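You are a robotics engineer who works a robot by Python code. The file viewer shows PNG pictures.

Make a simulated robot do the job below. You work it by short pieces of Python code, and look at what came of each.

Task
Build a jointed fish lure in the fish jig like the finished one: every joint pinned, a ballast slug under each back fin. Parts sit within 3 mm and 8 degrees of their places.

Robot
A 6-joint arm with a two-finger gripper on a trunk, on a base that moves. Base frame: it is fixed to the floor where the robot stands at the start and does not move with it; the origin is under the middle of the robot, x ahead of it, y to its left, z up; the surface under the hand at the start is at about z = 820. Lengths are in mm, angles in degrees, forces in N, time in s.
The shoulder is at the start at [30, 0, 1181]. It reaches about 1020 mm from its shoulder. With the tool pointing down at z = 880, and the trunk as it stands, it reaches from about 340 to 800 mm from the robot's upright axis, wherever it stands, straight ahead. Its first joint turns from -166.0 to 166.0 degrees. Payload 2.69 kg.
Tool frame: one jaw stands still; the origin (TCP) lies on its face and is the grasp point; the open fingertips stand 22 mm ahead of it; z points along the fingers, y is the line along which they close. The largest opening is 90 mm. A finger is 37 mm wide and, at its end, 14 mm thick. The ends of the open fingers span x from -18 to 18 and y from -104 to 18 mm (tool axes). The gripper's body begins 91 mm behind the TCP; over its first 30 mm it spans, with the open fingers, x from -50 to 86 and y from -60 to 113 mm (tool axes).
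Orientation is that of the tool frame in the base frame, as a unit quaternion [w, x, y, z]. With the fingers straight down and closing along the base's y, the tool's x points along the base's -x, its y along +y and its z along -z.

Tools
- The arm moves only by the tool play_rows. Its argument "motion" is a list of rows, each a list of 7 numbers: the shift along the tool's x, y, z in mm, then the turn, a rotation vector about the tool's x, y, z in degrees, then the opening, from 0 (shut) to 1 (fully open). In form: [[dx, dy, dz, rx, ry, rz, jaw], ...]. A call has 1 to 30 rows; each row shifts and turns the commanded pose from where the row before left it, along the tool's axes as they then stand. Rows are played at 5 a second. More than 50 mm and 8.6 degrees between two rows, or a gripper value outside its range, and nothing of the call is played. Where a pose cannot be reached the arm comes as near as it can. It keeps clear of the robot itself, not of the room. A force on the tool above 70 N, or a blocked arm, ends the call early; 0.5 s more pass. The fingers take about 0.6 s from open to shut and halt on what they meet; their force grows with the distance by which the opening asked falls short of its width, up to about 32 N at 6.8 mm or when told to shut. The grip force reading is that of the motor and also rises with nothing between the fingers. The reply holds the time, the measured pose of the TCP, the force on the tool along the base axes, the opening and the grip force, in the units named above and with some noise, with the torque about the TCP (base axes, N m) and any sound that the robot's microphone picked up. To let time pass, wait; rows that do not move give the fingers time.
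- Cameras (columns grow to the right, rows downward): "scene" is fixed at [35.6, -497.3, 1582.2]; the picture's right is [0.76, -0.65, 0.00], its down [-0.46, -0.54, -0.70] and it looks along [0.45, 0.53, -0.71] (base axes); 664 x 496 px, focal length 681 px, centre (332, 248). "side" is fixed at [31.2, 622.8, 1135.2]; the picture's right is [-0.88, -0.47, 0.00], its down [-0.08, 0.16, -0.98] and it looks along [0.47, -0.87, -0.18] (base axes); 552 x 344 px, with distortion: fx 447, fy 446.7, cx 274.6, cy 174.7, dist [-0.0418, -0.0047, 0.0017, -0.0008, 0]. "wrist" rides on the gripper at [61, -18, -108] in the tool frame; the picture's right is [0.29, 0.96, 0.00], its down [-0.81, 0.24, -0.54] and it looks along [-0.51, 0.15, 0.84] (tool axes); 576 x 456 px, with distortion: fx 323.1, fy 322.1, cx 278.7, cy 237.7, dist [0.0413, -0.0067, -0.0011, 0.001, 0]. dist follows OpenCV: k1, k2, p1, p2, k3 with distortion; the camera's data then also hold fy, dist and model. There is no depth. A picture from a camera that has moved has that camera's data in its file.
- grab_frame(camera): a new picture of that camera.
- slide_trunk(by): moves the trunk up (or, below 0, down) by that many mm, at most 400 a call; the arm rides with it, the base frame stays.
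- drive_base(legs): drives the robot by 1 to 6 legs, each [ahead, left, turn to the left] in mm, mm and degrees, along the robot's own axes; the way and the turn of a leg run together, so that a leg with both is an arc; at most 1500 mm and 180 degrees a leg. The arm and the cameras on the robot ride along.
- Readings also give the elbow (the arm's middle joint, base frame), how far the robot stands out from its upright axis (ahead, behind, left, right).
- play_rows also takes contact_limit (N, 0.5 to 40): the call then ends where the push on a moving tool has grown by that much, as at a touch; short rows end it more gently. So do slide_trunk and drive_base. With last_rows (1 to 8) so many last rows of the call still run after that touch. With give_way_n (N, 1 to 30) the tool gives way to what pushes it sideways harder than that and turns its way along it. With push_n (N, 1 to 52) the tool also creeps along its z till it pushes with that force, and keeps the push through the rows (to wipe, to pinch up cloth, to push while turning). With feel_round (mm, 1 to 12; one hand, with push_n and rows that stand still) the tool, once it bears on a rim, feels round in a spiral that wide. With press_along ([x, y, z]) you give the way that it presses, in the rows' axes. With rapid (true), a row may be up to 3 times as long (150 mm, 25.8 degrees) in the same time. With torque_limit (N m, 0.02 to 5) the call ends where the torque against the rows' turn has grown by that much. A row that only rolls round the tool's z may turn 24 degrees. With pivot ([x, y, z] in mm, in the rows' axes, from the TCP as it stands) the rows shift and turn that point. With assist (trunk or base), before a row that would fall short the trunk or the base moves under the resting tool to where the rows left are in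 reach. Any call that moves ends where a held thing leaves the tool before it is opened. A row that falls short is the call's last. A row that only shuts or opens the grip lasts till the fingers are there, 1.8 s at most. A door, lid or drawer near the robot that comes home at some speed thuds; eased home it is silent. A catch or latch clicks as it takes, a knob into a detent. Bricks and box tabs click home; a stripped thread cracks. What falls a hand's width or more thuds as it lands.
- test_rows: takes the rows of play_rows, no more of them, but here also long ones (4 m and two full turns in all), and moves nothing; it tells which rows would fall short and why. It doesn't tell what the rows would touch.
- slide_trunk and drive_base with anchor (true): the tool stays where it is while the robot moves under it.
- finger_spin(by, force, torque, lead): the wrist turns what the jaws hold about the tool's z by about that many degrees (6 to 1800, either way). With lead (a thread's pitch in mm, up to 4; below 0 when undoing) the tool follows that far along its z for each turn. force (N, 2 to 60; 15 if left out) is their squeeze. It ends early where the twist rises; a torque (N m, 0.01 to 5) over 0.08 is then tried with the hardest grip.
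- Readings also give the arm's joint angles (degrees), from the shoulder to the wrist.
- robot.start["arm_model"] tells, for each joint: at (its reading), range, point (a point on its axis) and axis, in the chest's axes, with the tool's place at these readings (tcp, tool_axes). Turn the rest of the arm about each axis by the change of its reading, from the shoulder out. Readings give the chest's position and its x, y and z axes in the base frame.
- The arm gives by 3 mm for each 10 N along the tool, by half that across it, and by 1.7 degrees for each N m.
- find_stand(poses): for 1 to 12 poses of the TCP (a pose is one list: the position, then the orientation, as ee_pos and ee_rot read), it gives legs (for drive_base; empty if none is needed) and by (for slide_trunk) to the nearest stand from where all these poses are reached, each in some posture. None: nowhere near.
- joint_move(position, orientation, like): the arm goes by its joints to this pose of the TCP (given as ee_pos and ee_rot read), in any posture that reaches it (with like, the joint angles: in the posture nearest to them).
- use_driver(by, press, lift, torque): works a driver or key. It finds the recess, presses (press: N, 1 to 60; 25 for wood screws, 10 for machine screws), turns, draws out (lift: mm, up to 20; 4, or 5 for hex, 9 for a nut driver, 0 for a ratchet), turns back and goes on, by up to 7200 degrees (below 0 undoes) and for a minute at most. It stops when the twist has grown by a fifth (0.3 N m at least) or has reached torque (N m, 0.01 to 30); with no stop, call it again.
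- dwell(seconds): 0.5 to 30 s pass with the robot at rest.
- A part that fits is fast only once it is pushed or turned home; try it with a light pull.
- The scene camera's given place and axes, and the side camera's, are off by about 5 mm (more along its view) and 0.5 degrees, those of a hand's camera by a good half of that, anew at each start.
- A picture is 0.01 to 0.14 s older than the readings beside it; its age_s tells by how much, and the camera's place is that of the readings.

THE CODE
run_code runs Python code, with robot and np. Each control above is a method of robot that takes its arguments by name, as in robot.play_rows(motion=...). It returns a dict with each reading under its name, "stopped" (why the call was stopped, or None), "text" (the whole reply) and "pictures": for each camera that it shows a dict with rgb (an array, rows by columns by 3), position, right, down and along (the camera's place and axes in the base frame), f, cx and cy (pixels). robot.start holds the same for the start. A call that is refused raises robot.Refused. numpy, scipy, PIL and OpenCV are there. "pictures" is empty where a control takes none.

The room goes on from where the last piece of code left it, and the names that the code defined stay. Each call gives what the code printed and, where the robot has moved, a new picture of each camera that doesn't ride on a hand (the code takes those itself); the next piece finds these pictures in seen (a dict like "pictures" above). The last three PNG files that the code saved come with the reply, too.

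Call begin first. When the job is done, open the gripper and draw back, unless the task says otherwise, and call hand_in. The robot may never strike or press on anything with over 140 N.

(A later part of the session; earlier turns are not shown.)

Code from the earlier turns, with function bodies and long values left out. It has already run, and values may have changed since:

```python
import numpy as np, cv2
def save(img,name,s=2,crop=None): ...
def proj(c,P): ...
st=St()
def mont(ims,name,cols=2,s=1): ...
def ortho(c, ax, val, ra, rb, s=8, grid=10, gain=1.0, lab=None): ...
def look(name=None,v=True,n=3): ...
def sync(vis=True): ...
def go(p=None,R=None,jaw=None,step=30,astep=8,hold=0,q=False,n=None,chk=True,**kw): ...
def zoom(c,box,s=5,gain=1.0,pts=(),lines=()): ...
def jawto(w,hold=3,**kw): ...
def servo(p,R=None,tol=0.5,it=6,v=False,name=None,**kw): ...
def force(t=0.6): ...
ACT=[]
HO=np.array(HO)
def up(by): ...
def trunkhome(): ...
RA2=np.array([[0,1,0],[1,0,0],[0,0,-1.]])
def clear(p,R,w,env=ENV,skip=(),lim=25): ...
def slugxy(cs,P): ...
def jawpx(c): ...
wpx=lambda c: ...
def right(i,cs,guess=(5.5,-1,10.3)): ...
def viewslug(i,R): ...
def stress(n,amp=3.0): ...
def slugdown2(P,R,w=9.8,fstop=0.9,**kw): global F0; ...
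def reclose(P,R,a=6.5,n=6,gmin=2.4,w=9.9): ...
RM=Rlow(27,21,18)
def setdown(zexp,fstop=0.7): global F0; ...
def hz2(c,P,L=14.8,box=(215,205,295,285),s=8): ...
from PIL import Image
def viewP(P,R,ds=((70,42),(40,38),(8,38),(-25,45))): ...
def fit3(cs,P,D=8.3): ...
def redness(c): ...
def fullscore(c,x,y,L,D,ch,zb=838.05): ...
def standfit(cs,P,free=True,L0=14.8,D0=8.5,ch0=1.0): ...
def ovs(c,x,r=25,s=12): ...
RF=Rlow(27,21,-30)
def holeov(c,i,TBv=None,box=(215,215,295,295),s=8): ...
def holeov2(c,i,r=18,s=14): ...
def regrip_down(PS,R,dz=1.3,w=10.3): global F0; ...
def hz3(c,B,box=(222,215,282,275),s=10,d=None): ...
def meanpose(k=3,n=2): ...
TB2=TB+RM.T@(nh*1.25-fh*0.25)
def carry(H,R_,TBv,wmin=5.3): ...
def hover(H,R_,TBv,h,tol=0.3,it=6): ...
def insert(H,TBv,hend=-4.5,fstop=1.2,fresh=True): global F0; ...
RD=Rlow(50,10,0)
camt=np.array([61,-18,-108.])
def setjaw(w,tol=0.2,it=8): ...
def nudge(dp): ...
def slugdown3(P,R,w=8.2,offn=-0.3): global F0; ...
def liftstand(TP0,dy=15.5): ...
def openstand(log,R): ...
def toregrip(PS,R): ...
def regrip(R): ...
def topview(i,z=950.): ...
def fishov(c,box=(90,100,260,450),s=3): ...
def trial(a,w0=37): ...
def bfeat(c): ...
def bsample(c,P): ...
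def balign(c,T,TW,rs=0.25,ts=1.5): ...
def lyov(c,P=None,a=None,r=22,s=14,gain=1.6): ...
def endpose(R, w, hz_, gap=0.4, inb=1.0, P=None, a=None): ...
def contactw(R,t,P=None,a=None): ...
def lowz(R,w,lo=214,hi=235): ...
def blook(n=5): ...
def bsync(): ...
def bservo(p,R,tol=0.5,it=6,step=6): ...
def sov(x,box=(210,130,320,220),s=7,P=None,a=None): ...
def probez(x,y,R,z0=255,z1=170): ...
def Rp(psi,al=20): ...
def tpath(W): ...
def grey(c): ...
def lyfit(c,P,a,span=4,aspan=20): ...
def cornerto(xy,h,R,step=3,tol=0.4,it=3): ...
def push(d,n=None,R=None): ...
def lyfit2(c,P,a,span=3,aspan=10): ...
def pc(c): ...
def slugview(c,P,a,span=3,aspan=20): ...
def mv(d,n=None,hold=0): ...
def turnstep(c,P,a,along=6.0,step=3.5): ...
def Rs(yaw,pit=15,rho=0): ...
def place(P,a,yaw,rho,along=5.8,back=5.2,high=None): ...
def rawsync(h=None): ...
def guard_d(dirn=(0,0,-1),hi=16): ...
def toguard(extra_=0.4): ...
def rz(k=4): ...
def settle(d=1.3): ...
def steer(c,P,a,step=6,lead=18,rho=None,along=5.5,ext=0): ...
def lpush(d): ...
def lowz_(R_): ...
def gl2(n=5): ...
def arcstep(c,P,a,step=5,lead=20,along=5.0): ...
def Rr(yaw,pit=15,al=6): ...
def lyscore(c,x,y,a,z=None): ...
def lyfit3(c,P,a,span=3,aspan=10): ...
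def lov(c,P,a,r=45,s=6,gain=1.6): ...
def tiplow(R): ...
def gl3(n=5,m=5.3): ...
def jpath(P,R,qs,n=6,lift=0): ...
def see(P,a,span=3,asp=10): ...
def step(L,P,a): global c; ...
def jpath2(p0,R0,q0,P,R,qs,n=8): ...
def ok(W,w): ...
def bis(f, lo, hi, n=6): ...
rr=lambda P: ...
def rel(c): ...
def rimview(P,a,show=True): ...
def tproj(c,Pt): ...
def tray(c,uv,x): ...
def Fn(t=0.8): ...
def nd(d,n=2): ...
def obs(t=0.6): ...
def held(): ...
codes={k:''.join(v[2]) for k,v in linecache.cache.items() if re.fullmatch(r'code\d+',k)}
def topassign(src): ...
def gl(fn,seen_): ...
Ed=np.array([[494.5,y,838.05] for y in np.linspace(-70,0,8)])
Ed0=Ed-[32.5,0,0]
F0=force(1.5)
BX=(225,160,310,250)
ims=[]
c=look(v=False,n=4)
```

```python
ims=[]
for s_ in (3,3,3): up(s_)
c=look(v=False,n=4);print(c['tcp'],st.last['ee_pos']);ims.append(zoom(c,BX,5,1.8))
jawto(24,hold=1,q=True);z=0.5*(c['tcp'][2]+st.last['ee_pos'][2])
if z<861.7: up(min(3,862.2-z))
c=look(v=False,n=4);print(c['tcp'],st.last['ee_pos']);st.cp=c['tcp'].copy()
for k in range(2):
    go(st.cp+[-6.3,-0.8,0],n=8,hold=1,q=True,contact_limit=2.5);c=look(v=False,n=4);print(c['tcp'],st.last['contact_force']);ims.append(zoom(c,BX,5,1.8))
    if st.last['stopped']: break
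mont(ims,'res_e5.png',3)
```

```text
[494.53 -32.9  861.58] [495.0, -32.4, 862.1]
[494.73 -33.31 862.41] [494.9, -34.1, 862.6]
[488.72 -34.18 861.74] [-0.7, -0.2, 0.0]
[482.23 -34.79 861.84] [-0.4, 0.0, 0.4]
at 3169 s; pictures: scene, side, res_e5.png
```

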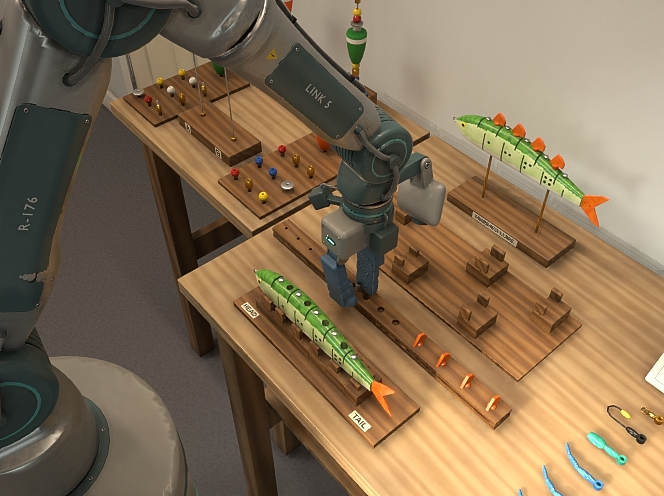

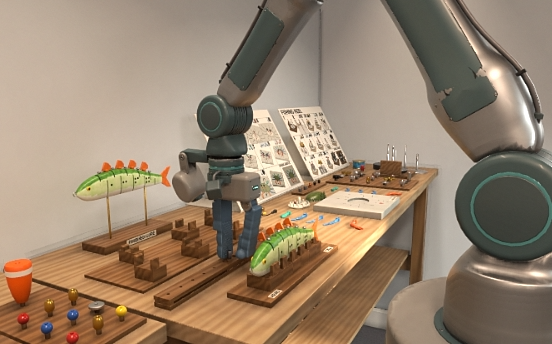

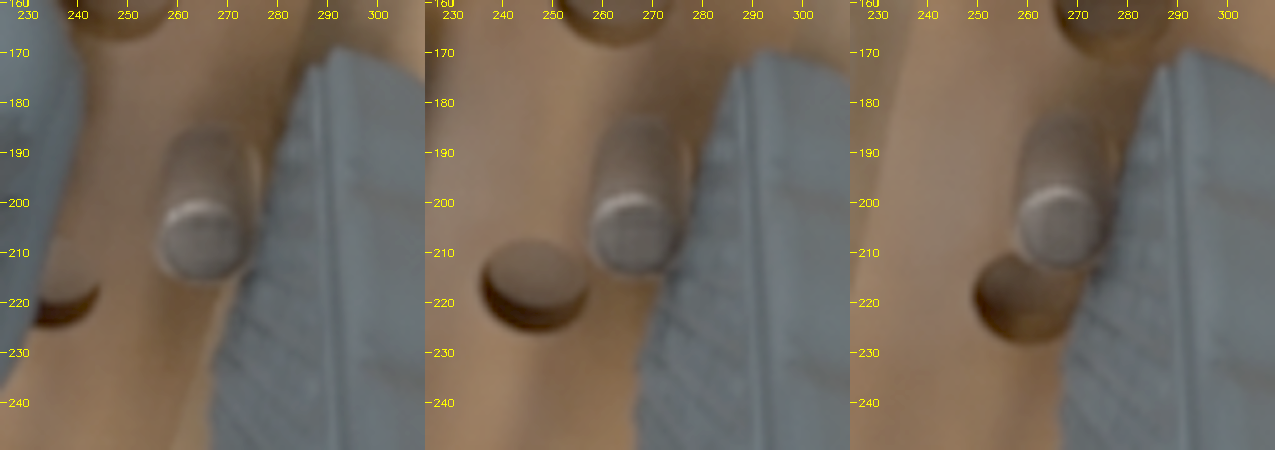

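```python
go(st.cp+[3,0,0],n=2,q=True);up(25);sync();trunkhome();go([480,-33,960],RA2,q=True);sync()
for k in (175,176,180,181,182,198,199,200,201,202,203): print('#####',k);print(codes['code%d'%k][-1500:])
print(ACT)
```

```text
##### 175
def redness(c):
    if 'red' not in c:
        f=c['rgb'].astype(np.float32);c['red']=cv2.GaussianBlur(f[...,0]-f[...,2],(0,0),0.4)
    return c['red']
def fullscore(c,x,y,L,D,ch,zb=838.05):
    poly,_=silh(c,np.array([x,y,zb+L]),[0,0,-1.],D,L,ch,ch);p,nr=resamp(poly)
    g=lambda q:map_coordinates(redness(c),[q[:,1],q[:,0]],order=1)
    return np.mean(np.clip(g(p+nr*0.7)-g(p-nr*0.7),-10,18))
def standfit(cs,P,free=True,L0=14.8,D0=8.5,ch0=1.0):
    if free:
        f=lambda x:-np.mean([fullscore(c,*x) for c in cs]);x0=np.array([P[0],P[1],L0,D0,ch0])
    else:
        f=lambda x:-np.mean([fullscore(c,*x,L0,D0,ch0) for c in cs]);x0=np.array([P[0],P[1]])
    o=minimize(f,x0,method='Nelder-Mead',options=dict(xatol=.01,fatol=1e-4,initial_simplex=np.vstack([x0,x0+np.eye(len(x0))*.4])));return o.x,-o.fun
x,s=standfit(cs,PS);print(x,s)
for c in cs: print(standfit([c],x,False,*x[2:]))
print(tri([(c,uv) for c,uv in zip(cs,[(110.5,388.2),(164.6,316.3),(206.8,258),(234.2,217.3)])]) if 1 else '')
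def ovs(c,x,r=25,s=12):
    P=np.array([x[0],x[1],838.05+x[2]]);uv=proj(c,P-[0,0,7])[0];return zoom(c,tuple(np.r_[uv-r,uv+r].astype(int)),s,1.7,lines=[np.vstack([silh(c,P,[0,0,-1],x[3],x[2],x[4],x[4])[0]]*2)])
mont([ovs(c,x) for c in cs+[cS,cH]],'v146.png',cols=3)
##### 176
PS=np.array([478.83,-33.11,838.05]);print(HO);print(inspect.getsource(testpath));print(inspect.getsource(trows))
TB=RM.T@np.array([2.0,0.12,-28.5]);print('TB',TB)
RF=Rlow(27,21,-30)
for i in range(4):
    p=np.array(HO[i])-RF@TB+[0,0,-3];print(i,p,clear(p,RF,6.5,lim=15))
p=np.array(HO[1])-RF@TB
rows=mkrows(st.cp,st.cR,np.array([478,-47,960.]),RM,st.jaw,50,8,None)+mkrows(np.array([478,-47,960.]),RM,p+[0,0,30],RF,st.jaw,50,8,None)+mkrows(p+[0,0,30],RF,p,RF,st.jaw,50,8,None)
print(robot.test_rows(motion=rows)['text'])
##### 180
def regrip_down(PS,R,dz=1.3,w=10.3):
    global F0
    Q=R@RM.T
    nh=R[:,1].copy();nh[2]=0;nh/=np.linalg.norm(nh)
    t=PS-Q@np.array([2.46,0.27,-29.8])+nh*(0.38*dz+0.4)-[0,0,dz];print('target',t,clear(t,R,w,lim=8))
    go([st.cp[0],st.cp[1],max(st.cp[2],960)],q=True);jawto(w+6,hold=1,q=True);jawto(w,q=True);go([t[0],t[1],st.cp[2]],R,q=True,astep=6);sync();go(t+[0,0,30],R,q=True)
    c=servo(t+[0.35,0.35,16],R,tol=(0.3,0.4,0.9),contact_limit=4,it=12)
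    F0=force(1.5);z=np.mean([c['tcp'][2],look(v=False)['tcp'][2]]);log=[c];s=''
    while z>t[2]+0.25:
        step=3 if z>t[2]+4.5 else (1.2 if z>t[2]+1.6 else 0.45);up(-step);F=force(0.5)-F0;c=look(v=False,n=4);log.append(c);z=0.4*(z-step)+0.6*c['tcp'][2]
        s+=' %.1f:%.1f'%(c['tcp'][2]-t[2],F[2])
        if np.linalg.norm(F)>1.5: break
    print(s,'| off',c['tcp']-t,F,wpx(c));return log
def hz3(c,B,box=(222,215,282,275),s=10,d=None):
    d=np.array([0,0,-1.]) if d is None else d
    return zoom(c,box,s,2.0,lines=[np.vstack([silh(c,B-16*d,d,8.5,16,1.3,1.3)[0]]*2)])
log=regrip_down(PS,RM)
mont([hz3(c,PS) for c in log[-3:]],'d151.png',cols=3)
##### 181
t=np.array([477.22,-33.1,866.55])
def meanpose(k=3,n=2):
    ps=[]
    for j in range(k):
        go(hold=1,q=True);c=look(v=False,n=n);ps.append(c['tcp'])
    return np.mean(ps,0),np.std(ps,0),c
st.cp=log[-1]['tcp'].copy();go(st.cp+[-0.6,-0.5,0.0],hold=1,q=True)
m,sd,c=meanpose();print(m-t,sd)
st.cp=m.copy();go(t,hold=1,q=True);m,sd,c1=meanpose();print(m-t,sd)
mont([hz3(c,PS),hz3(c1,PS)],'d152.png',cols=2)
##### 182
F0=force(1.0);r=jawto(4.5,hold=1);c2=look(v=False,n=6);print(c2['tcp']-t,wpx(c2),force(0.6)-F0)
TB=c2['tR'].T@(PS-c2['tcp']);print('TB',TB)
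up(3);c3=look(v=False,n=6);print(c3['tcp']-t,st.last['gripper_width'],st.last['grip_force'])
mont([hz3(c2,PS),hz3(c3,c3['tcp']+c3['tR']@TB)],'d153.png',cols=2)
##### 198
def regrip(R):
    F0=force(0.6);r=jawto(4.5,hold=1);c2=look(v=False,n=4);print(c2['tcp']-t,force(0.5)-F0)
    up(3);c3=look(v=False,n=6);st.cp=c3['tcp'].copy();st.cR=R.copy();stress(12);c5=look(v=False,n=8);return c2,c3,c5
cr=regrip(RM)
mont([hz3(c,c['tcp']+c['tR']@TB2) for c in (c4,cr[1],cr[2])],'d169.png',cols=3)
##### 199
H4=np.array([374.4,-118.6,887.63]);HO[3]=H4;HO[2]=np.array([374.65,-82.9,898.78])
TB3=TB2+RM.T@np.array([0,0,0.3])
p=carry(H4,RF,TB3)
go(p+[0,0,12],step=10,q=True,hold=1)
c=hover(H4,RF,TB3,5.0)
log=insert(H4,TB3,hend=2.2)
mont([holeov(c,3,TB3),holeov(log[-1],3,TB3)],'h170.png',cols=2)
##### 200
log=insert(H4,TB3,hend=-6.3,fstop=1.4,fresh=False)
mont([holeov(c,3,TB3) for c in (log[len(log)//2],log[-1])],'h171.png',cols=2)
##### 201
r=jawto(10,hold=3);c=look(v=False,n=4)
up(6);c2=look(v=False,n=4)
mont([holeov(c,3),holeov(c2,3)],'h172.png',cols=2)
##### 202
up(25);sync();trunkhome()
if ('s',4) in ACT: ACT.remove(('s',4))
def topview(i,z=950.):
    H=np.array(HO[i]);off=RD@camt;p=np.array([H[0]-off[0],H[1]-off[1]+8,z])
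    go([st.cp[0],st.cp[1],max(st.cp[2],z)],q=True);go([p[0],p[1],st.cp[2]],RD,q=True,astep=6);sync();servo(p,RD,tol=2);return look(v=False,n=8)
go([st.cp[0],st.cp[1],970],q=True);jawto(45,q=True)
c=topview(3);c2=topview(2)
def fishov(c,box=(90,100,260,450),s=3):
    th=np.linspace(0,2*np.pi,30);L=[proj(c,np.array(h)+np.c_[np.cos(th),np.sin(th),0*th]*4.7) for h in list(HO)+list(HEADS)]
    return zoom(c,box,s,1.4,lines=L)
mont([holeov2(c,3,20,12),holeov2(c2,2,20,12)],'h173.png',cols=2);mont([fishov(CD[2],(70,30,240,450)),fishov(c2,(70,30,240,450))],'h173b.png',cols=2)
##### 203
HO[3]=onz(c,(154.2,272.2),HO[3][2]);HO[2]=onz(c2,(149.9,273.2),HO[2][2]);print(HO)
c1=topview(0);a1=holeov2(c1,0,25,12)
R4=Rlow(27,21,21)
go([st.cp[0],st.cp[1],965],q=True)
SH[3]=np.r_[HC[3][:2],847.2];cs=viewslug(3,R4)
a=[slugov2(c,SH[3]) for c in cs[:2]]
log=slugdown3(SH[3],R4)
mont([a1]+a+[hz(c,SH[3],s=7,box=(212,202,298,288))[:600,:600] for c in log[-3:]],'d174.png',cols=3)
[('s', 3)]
at 3173 s; pictures: scene, side
```

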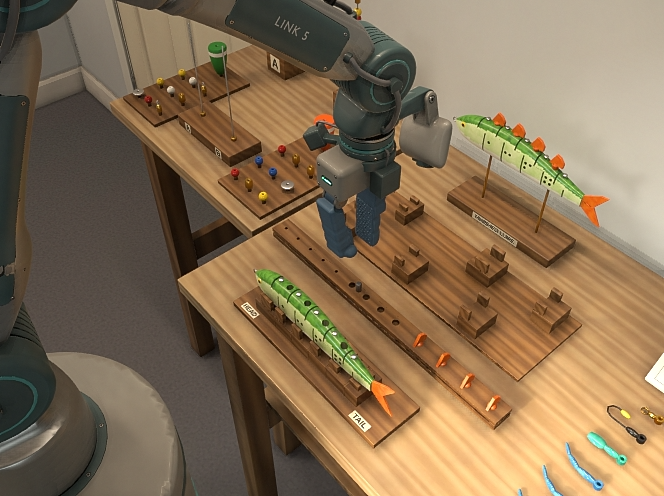

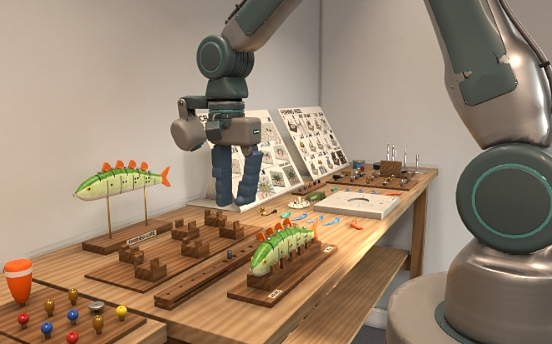

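```python
go([st.cp[0],st.cp[1],970],q=True);jawto(45,q=True)
print(tpath([((440,-80,970),RD)]))
c2=topview(2);a2=holeov2(c2,2,20,14)
go([st.cp[0],st.cp[1],975],q=True);print(tpath([((484,37,975),RM)]))
go([484,37,975],RM,q=True,astep=6);sync()
PS=np.array([478.2,-30.8,838.05]);cs=viewP(PS,RM)
x,s=standfit(cs,PS,True,15.7,8.5,1.2);print(x,s)
for c in cs: print(standfit([c],x,False,*x[2:]))
mont([a2]+[ovs(c,x) for c in cs],'res_e6.png',cols=3)
```

```text
([1], 'every row is in reach')
servo [413.14 -51.2  949.18] e [-0.58  0.97 -0.82] rot [-0.17  0.29  0.26] n 121 68 sd 0.19 it 0 F [0.28, 0.03, -0.51] w 44.3
([1], 'every row is in reach')
servo [485.1   38.93 879.81] e [ 0.4  -0.27 -0.24] rot [-0.14  0.11 -0.29] n 138 159 sd 0.18 it 0 F [0.19, 0.28, -0.74] w 34.7
servo [483.36   9.32 877.42] e [-1.34  0.12  1.37] rot [-0.21  0.03 -0.35] n 124 142 sd 0.17 it 0 F [-0.07, -0.55, 0.01] w 34.7
servo [484.33 -23.55 876.58] e [-0.37 -0.75  0.53] rot [-0.23  0.03 -0.31] n 141 130 sd 0.13 it 0 F [-0.07, -0.24, -0.21] w 34.7
servo [483.49 -56.53 884.22] e [-1.21 -0.73  1.17] rot [-0.27  0.02 -0.31] n 131 155 sd 0.12 it 0 F [-0.24, -0.59, 0.59] w 34.7
[478.55 -31.43  16.28   8.5    1.04] 9.206767082214355
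(array([478.68, -31.31]), np.float64(7.902528285980225))
(array([478.38, -31.62]), np.float64(9.543965339660645))
(array([478.66, -31.42]), np.float64(7.820274353027344))
(array([478.52, -30.94]), np.float64(12.47007942199707))
at 3186 s; pictures: scene, side, res_e6.png
```

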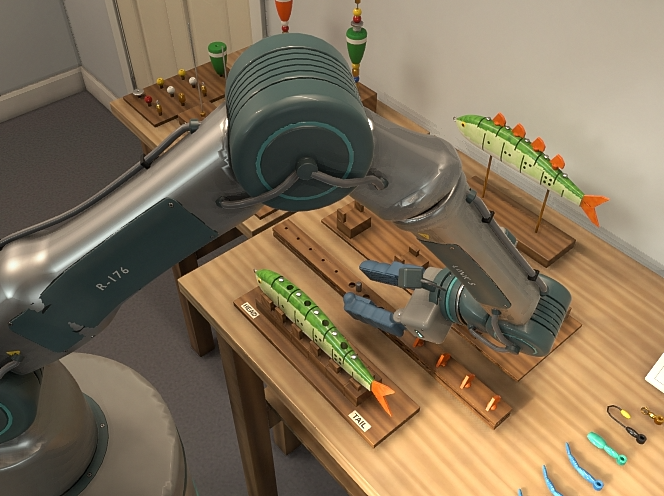

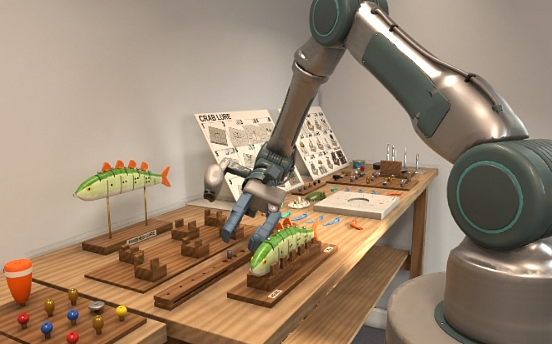

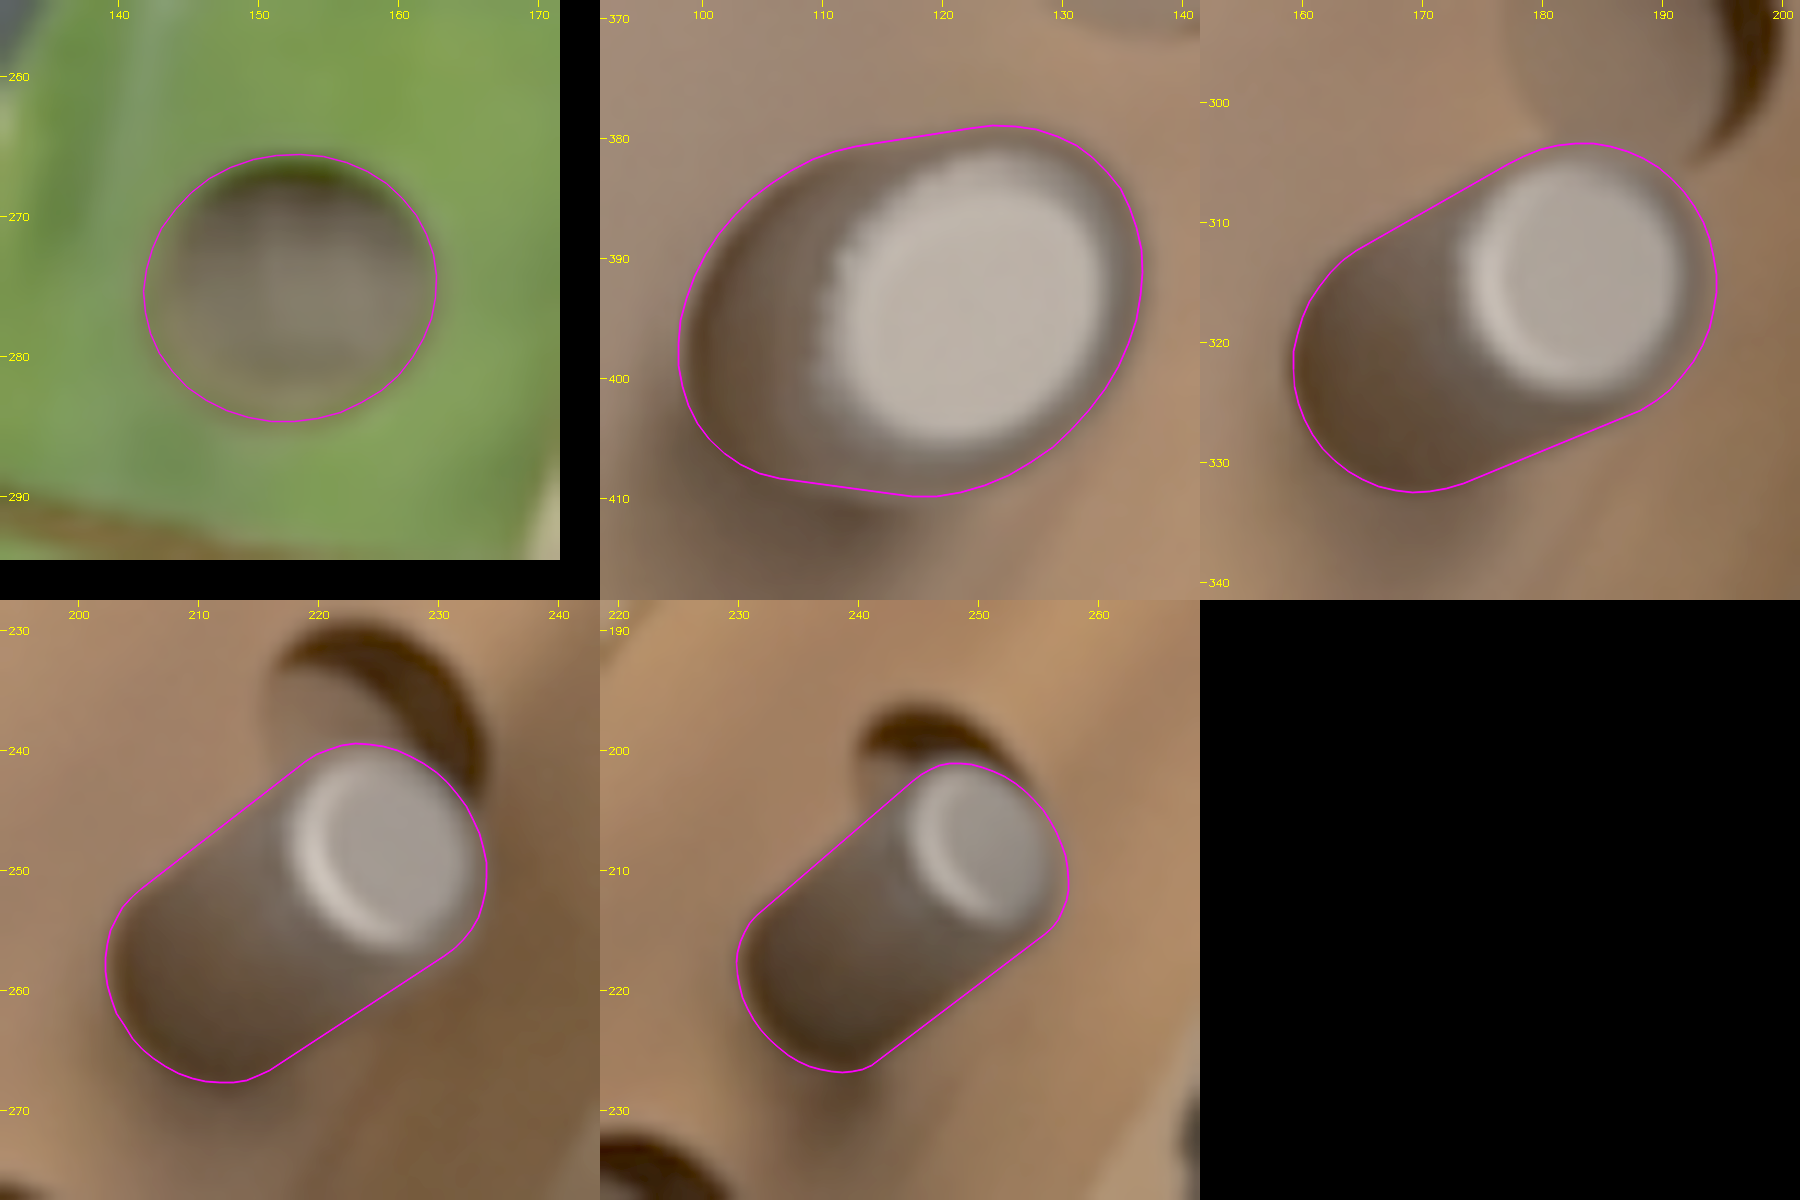

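```python
PS=np.array([478.56,-31.38,838.05]);log=regrip_down(PS,RM)
t,c1=toregrip(PS,RM)
print(st.last['gripper_width'])
mont([hz3(c,PS) for c in (log[-2],log[-1],c1)],'res_e7.png',cols=3)
```

```text
target [476.95 -31.37 866.55] [('fixed', 'strip', 4.4), ('moving', 'strip', 4.1)]
servo [477.49 -31.13 882.14] e [ 0.19 -0.11 -0.41] rot [-0.04  0.14  0.28] n 139 142 sd 0.16 it 5 F [0.0, 0.0, 0.15] w 10.5
 13.3:0.1 10.0:0.1 7.1:0.2 4.0:0.1 2.8:0.2 1.2:-0.2 1.3:-0.2 0.0:0.1 0.1:0.2 | off [-0.14  0.    0.11] [-0.21 -0.44  0.18] 9.53
[-0.01 -0.15  0.29]
10.5
at 3209 s; pictures: scene, side, res_e7.png
```

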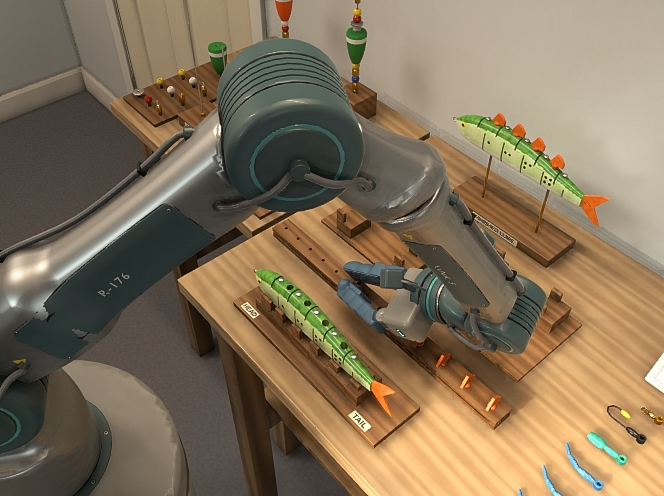

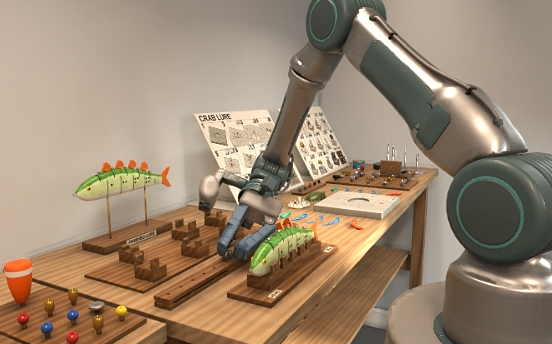

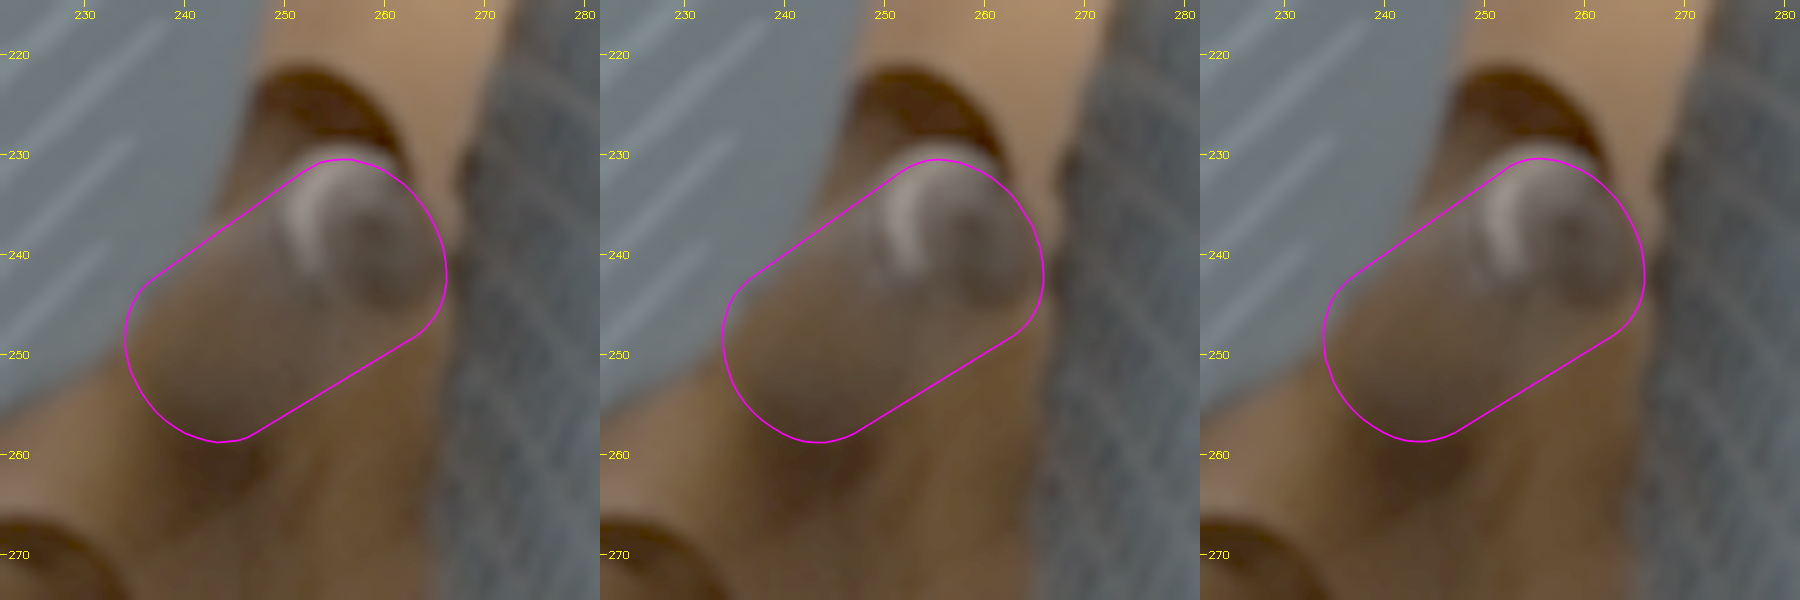

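```python
for c in (log[-4],log[-1],c1): print(standfit([c],PS,False,16.2,8.5,1.05))
PS=PS+[-0.1,0.45,0];t,c1=toregrip(PS,RM)
cr=regrip(RM);print(st.last['gripper_width'],st.last['grip_force'])
mont([hz3(c1,PS)]+[hz3(c,c['tcp']+c['tR']@TB2) for c in cr],'res_e8.png',cols=2)
```

```text
(array([477.9 , -31.31]), np.float64(1.6123733520507812))
(array([477.71, -31.35]), np.float64(0.9655672311782837))
(array([477.59, -31.11]), np.float64(1.00334894657135))
[ 0.15 -0.61  0.35]
[ 0.64 -0.01 -0.07]
[-0.56  0.66  0.73]
[ 0.27 -0.27 -0.46]
[ 0.14 -0.42  0.25]
[ 0.12 -0.24  0.24]
 t 3214.4 p [477.4 -31.  868. ] err [ 0.61 -0.03  1.5 ] rerr [0.23 0.13 0.26] F [-0.1, 0.8, 1.3] w 7.3 g 20.9 stop None 
[-0.13  0.28 -0.11] [-0.31  0.6   1.92]
t 8 [21.2, 21.2, 21.0, 20.3, 20.9, 20.6, 21.2, 21.7, 21.2, 21.0, 20.9, 21.0]
7.3 21.0
at 3224 s; pictures: scene, side, res_e8.png
```

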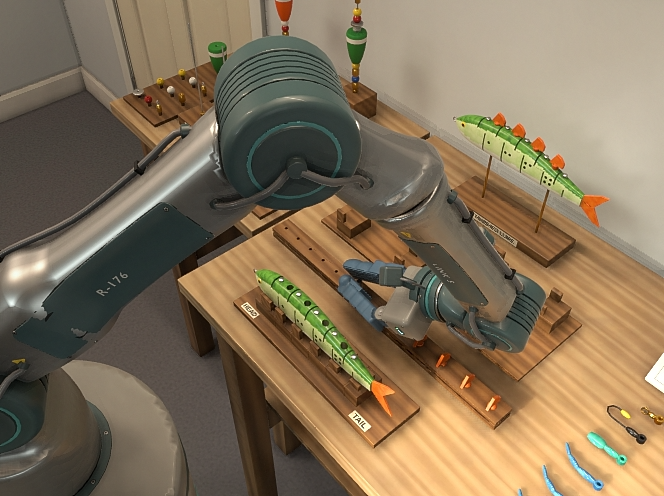

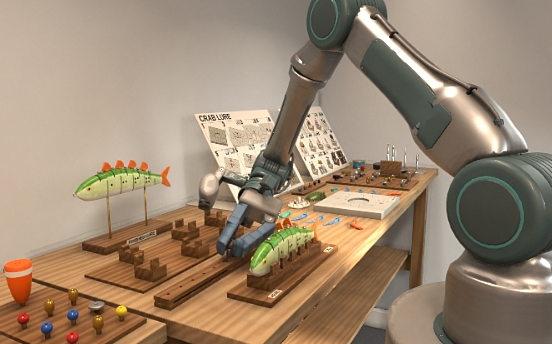

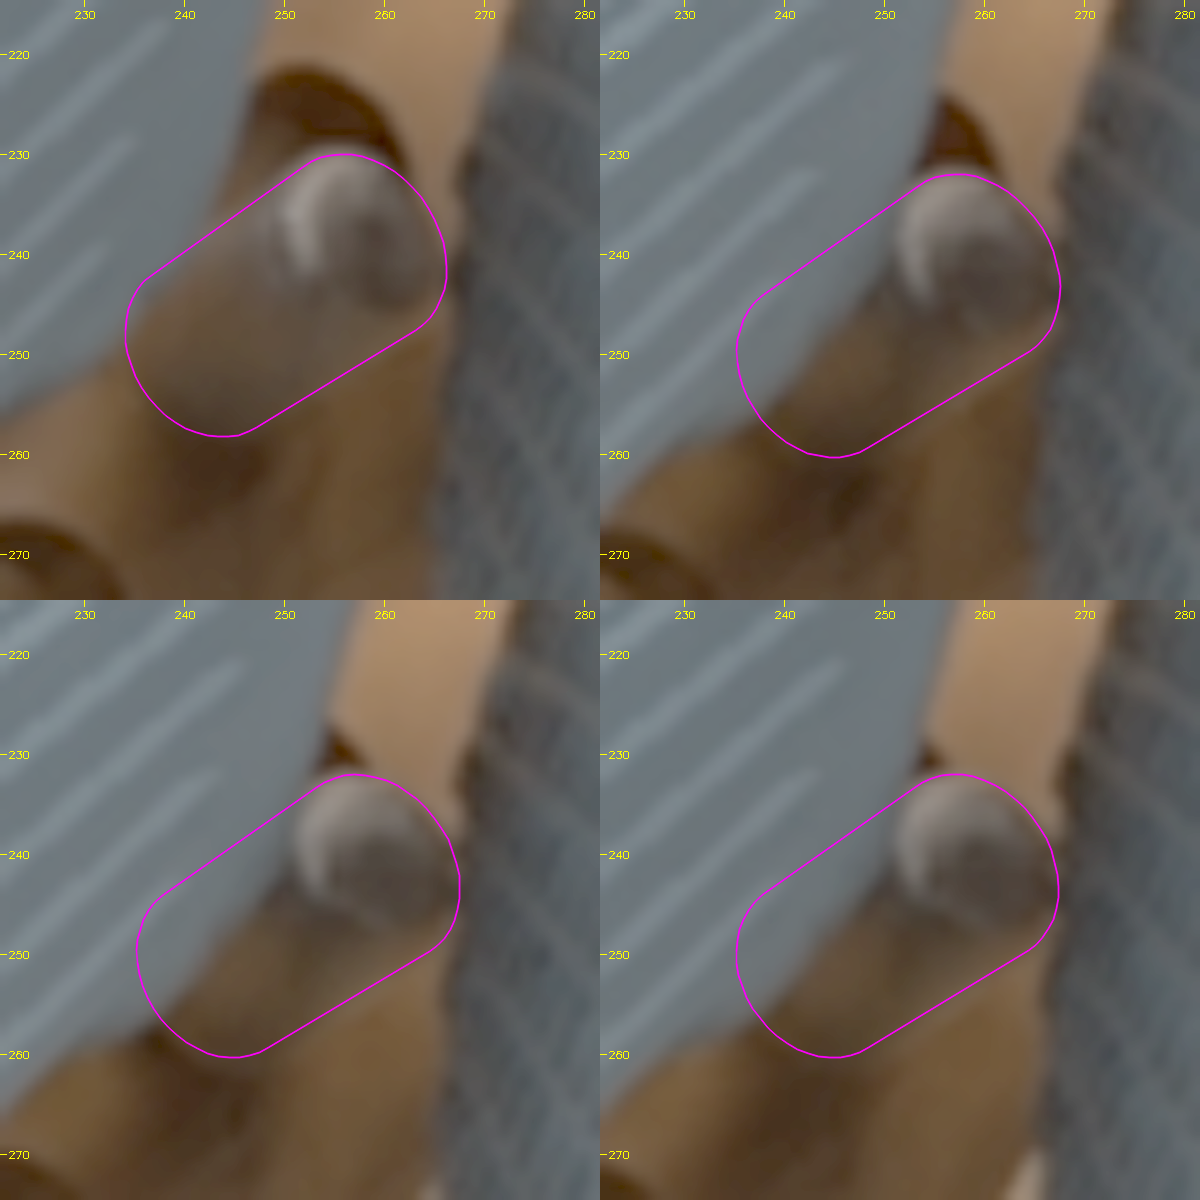

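```python
H3=np.array(HO[2]);print(H3);print(clear(H3-RF@TB2+[0,0,-5.5],RF,7.3,lim=8))
p=carry(H3,RF,TB2)
go(p+[0,0,12],step=10,q=True,hold=1)
c=hover(H3,RF,TB2,5.0)
log=insert(H3,TB2,hend=2.2)
mont([holeov(c,2,TB2),holeov(log[-1],2,TB2)],'res_e9.png',cols=2)
```

```text
[374.82 -82.86 898.78]
[('fixed', 'fish', -11.6), ('fixedback', 'fish', -0.4), ('moving', 'fish', -10.6)]
up 7.3 20.9 | turn 7.3 21.5 | over 7.3 21.2 | hover e [0.29 0.   0.29] rot [ 0.12 -0.1   0.06] it 5 7.3 20.9
[0.28 0.01 2.89] [-0.13  0.36 -0.03] 7.3 20.9
[0.3  0.38 1.85] [-0.07  0.25 -0.87] 7.3 20.7
at 3238 s; pictures: scene, side, res_e9.png
```

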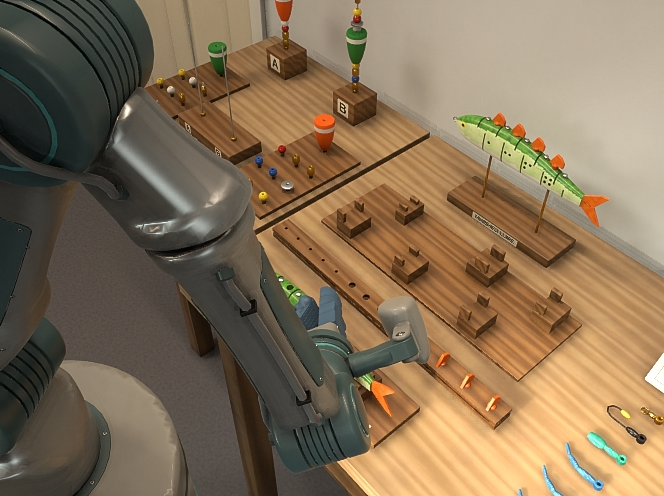

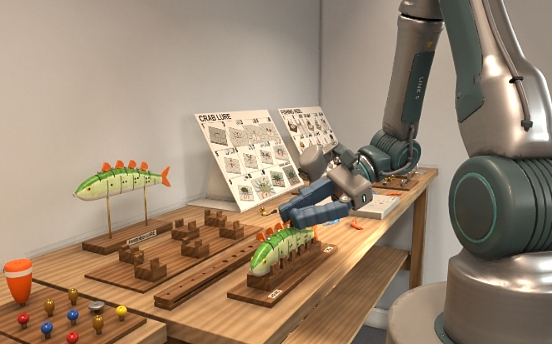

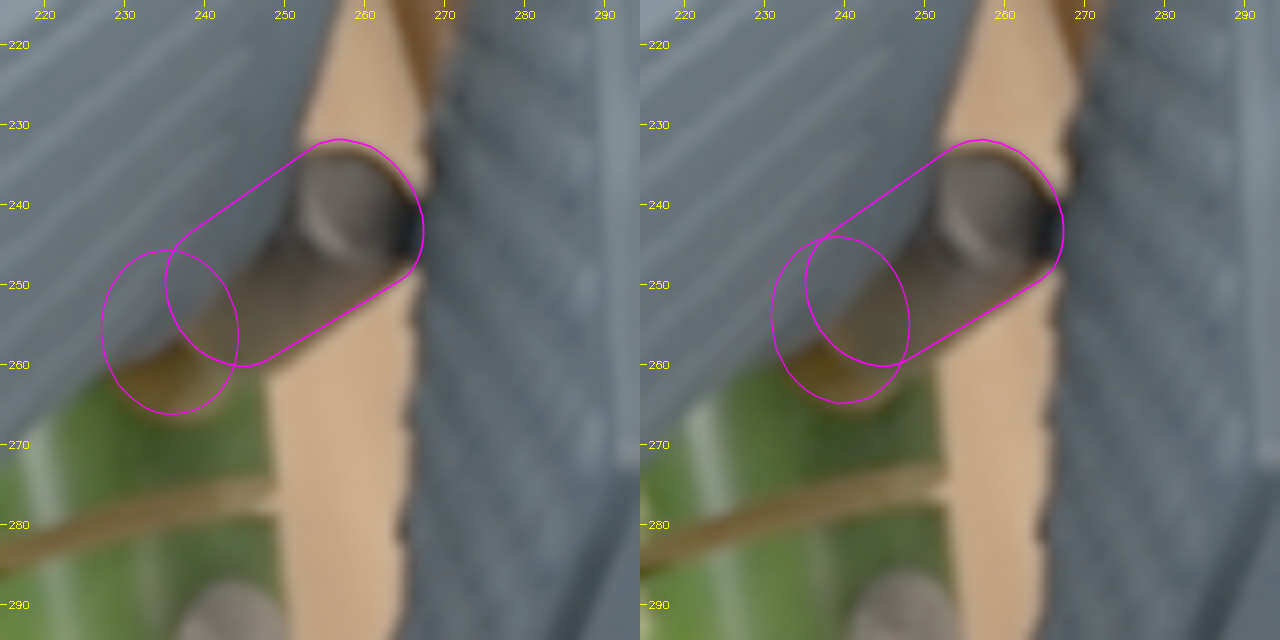

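```python
nudge(np.array([-0.25,-0.35,0]))
log=insert(H3,TB2,hend=-5.8,fstop=1.4)
mont([holeov(c,2,TB2) for c in (log[len(log)//2],log[-1])],'res_f1.png',cols=2)
```

```text
[-0.28 -0.17  0.79] [-0.21 -0.23 -0.02] 7.3 20.2
[-0.28 -0.08  0.69] [ 0.27 -0.03  0.2 ] 7.3 20.3
[-0.26  0.06 -0.41] [ 0.15  0.53 -0.45] 7.3 21.4
[-0.21  0.08 -1.36] [ 0.    0.01 -0.16] 7.3 20.5
[-0.26 -0.   -1.35] [ 0.14 -0.06  0.02] 7.3 20.6
[-0.26  0.19 -2.36] [0.   0.14 0.47] 7.3 20.6
[-0.77 -0.23 -3.46] [-0.02  0.11 -0.49] 7.3 20.8
[-0.83 -0.16 -3.49] [-0.22  0.2  -0.01] 7.3 20.9
[-0.04 -0.34 -5.03] [-0.19  0.78 -0.03] 7.3 21.1
[-0.06 -0.45 -5.03] [-0.61  0.6   0.28] 7.3 20.8
[-0.09 -0.19 -6.14] [-0.09  0.31 -0.27] 7.3 20.7
at 3252 s; pictures: scene, side, res_f1.png
```

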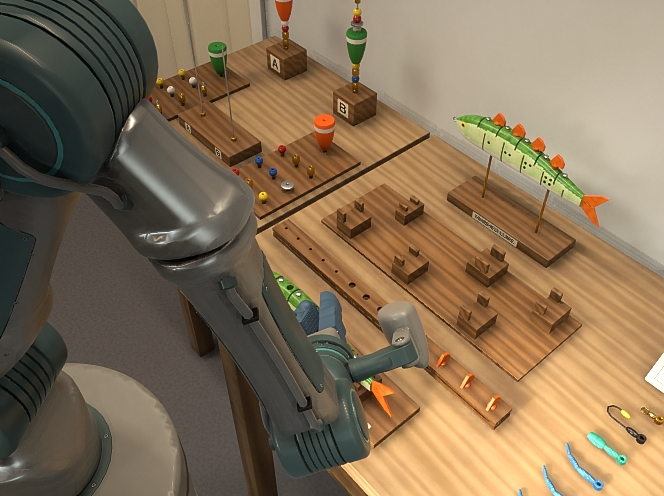

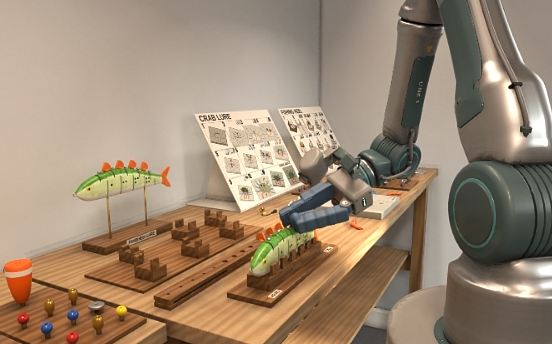

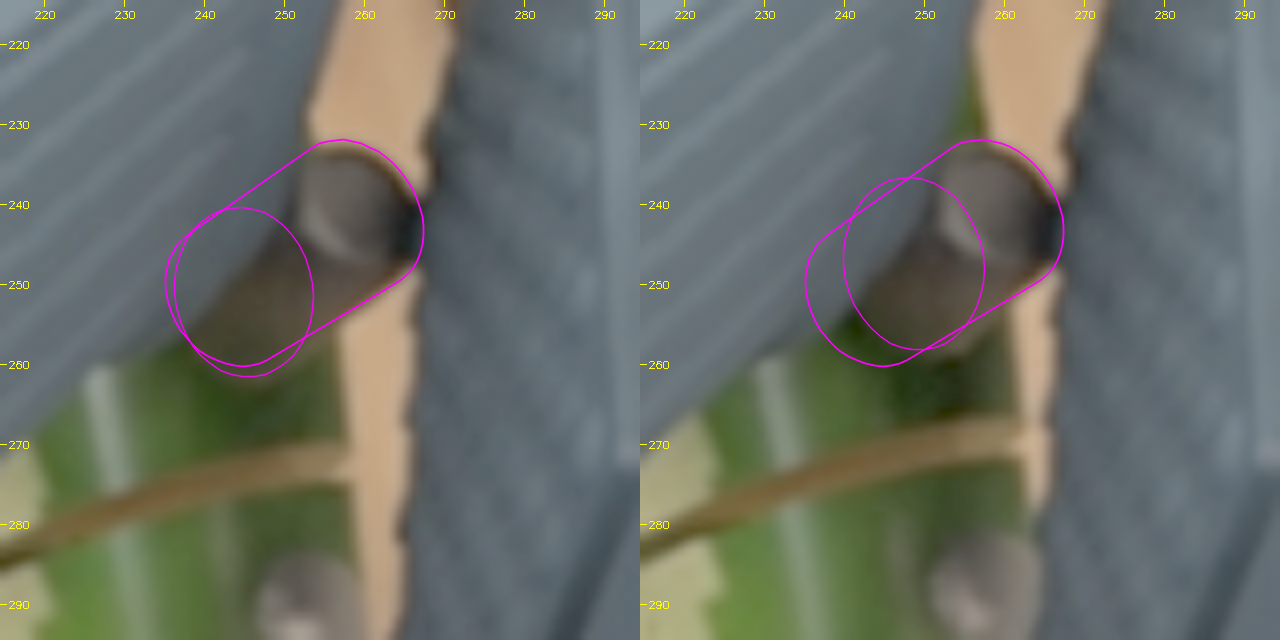

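```python
r=jawto(10,hold=3);print(r['text'][-200:]);c=look(v=False,n=4)
up(6);c2=look(v=False,n=4);a=[holeov(c,2),holeov(c2,2)]
up(25);sync();trunkhome()
if ('s',3) in ACT: ACT.remove(('s',3))
go([st.cp[0],st.cp[1],970],q=True);jawto(45,q=True)
CT=[topview(i) for i in (3,2,1,0)][::-1]
mont(a,'res_f2.png',cols=2);mont([holeov2(c,i,20,11) for i,c in enumerate(CT)],'res_f3.png',cols=4)
```

```text
t 3252.9 p [372.4 -82.1 921.3] err [-0.96 -1.36  0.18] rerr [0.   0.06 0.1 ] F [-0.3, -1.3, 1.5] w 9.6 g 0.1 stop None 
stands out: [270.0, 270.0, 270.0, 468.0]
chest position: [2.9, -1.0, 998.6]
chest axes: [[0.571, 0.8209, 0.0001], [-0.8209, 0.571, 0.0018], [0.0014, -0.0011, 1.0]]
stops so far: 1, the hardest at 81 N
servo [414.46 -86.98 950.36] e [0.15 0.87 0.36] rot [-0.14  0.16  0.03] n 122 33 sd 0.18 it 0 F [-0.11, -0.04, -0.5] w 45.3
servo [413.78 -53.07 949.91] e [ 0.06 -0.9  -0.09] rot [-0.03  0.36  0.04] n 132 68 sd 0.19 it 0 F [0.05, 0.07, 0.03] w 45.3
servo [412.69 -16.84 951.05] e [-0.58 -0.28  1.05] rot [ 0.   -0.29  0.02] n 137 122 sd 0.2 it 0 F [0.45, 0.45, 0.25] w 45.3
servo [413.25  19.18 950.12] e [ 0.18 -0.57  0.12] rot [-0.   -0.24  0.  ] n 141 126 sd 0.22 it 0 F [-0.03, -0.02, -0.37] w 45.3
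at 3267 s; pictures: scene, side, res_f2.png, res_f3.png
```

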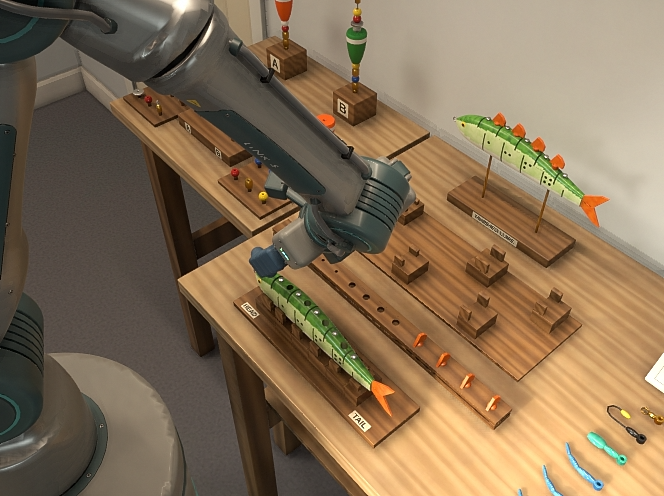

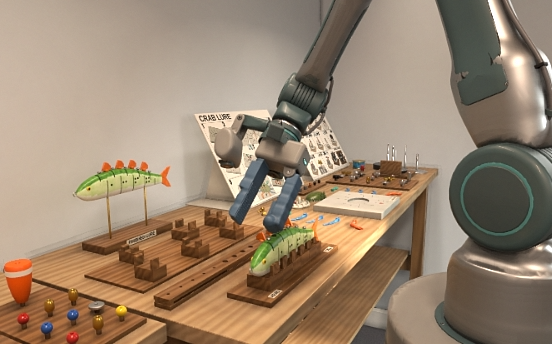

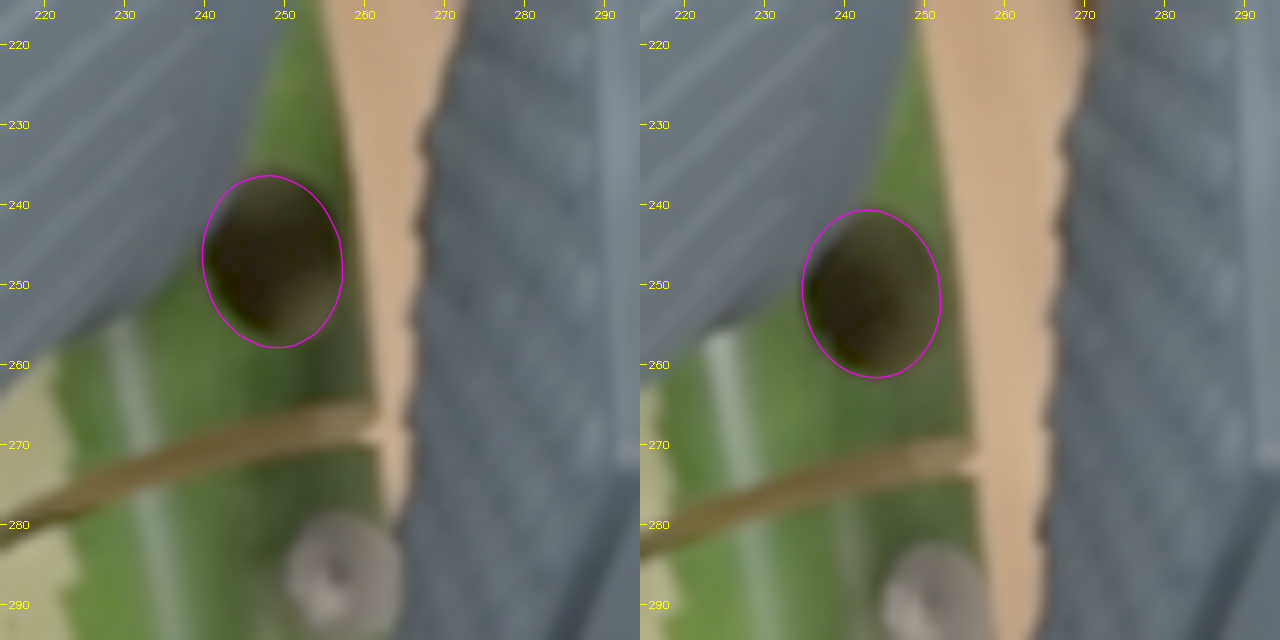

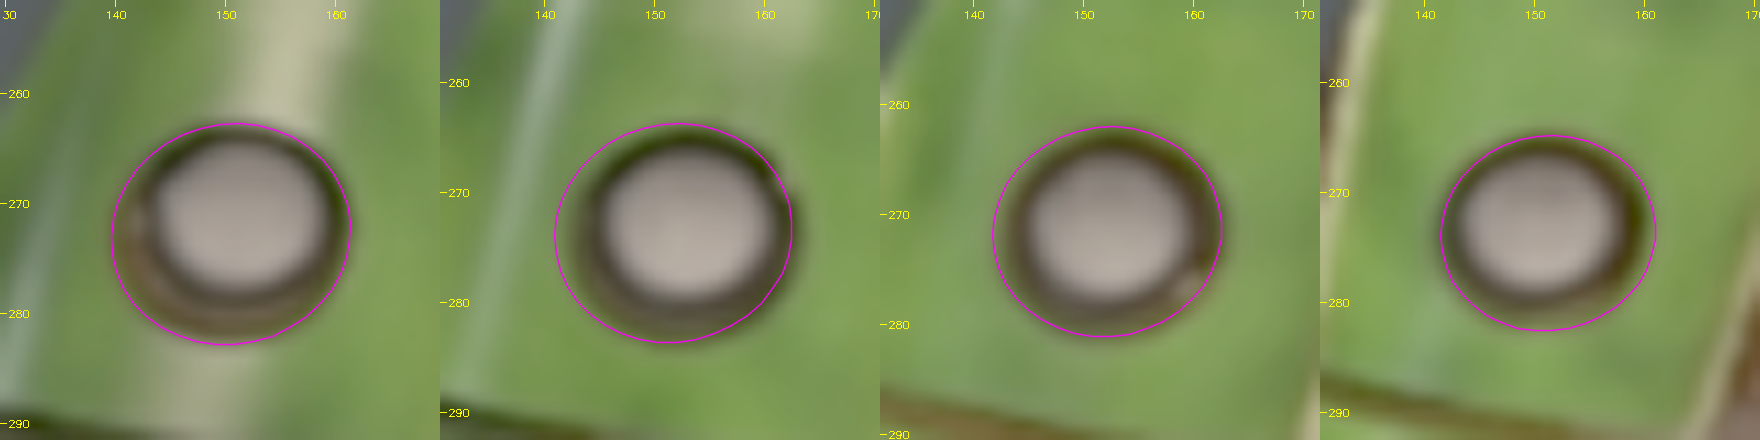

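```python
HO[1]=np.array(HO[1])+[0.35,0,0]
def camview(P,R,z,dy=8):
    off=R@camt;p=np.array([P[0]-off[0],P[1]-off[1]+dy,z]);return p
go([st.cp[0],st.cp[1],965],q=True);jawto(60,q=True)
FV=[]
for y in (-160,-200,-240,-275):
    p=camview((479.5,y),RD,905,0);print(p,clear(p,RD,60,lim=15))
    if not FV: go([p[0],p[1],965],RD,q=True)
    servo(p,RD,tol=2);FV.append(look(v=False,n=8))
FY=[-152,-194,-236,-278]
ims=[]
for c,y in zip(FV,FY):
    ims.append(ortho(c,'z',846,(y+22,y-22),(457,502),10,grid=5,gain=1.2))
mont(ims,'res_f4.png',4);save(FV[1]['rgb'],'res_f5.png',2)
```

```text
[ 518.4  -137.31  905.  ] []
servo [ 519.03 -137.38  904.03] e [ 0.62 -0.07 -0.97] rot [ 0.07 -0.07 -0.3 ] n 52 40 sd 0.22 it 1 F [0.38, 0.61, 0.39] w 60.1
[ 518.4  -177.31  905.  ] []
servo [ 519.31 -177.74  903.99] e [ 0.91 -0.44 -1.01] rot [ 0.09 -0.05 -0.42] n 54 45 sd 0.19 it 0 F [-0.12, -0.17, 0.22] w 60.1
[ 518.4  -217.31  905.  ] []
servo [ 518.82 -217.89  904.19] e [ 0.42 -0.58 -0.81] rot [ 0.04  0.01 -0.41] n 49 33 sd 0.19 it 0 F [0.17, -0.19, 0.24] w 60.1
[ 518.4  -252.31  905.  ] []
servo [ 517.92 -252.11  904.77] e [-0.48  0.2  -0.23] rot [ 0.11  0.01 -0.34] n 38 23 sd 0.23 it 0 F [0.1, -0.29, -0.28] w 60.1
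at 3276 s; pictures: scene, side, res_f4.png, res_f5.png
```

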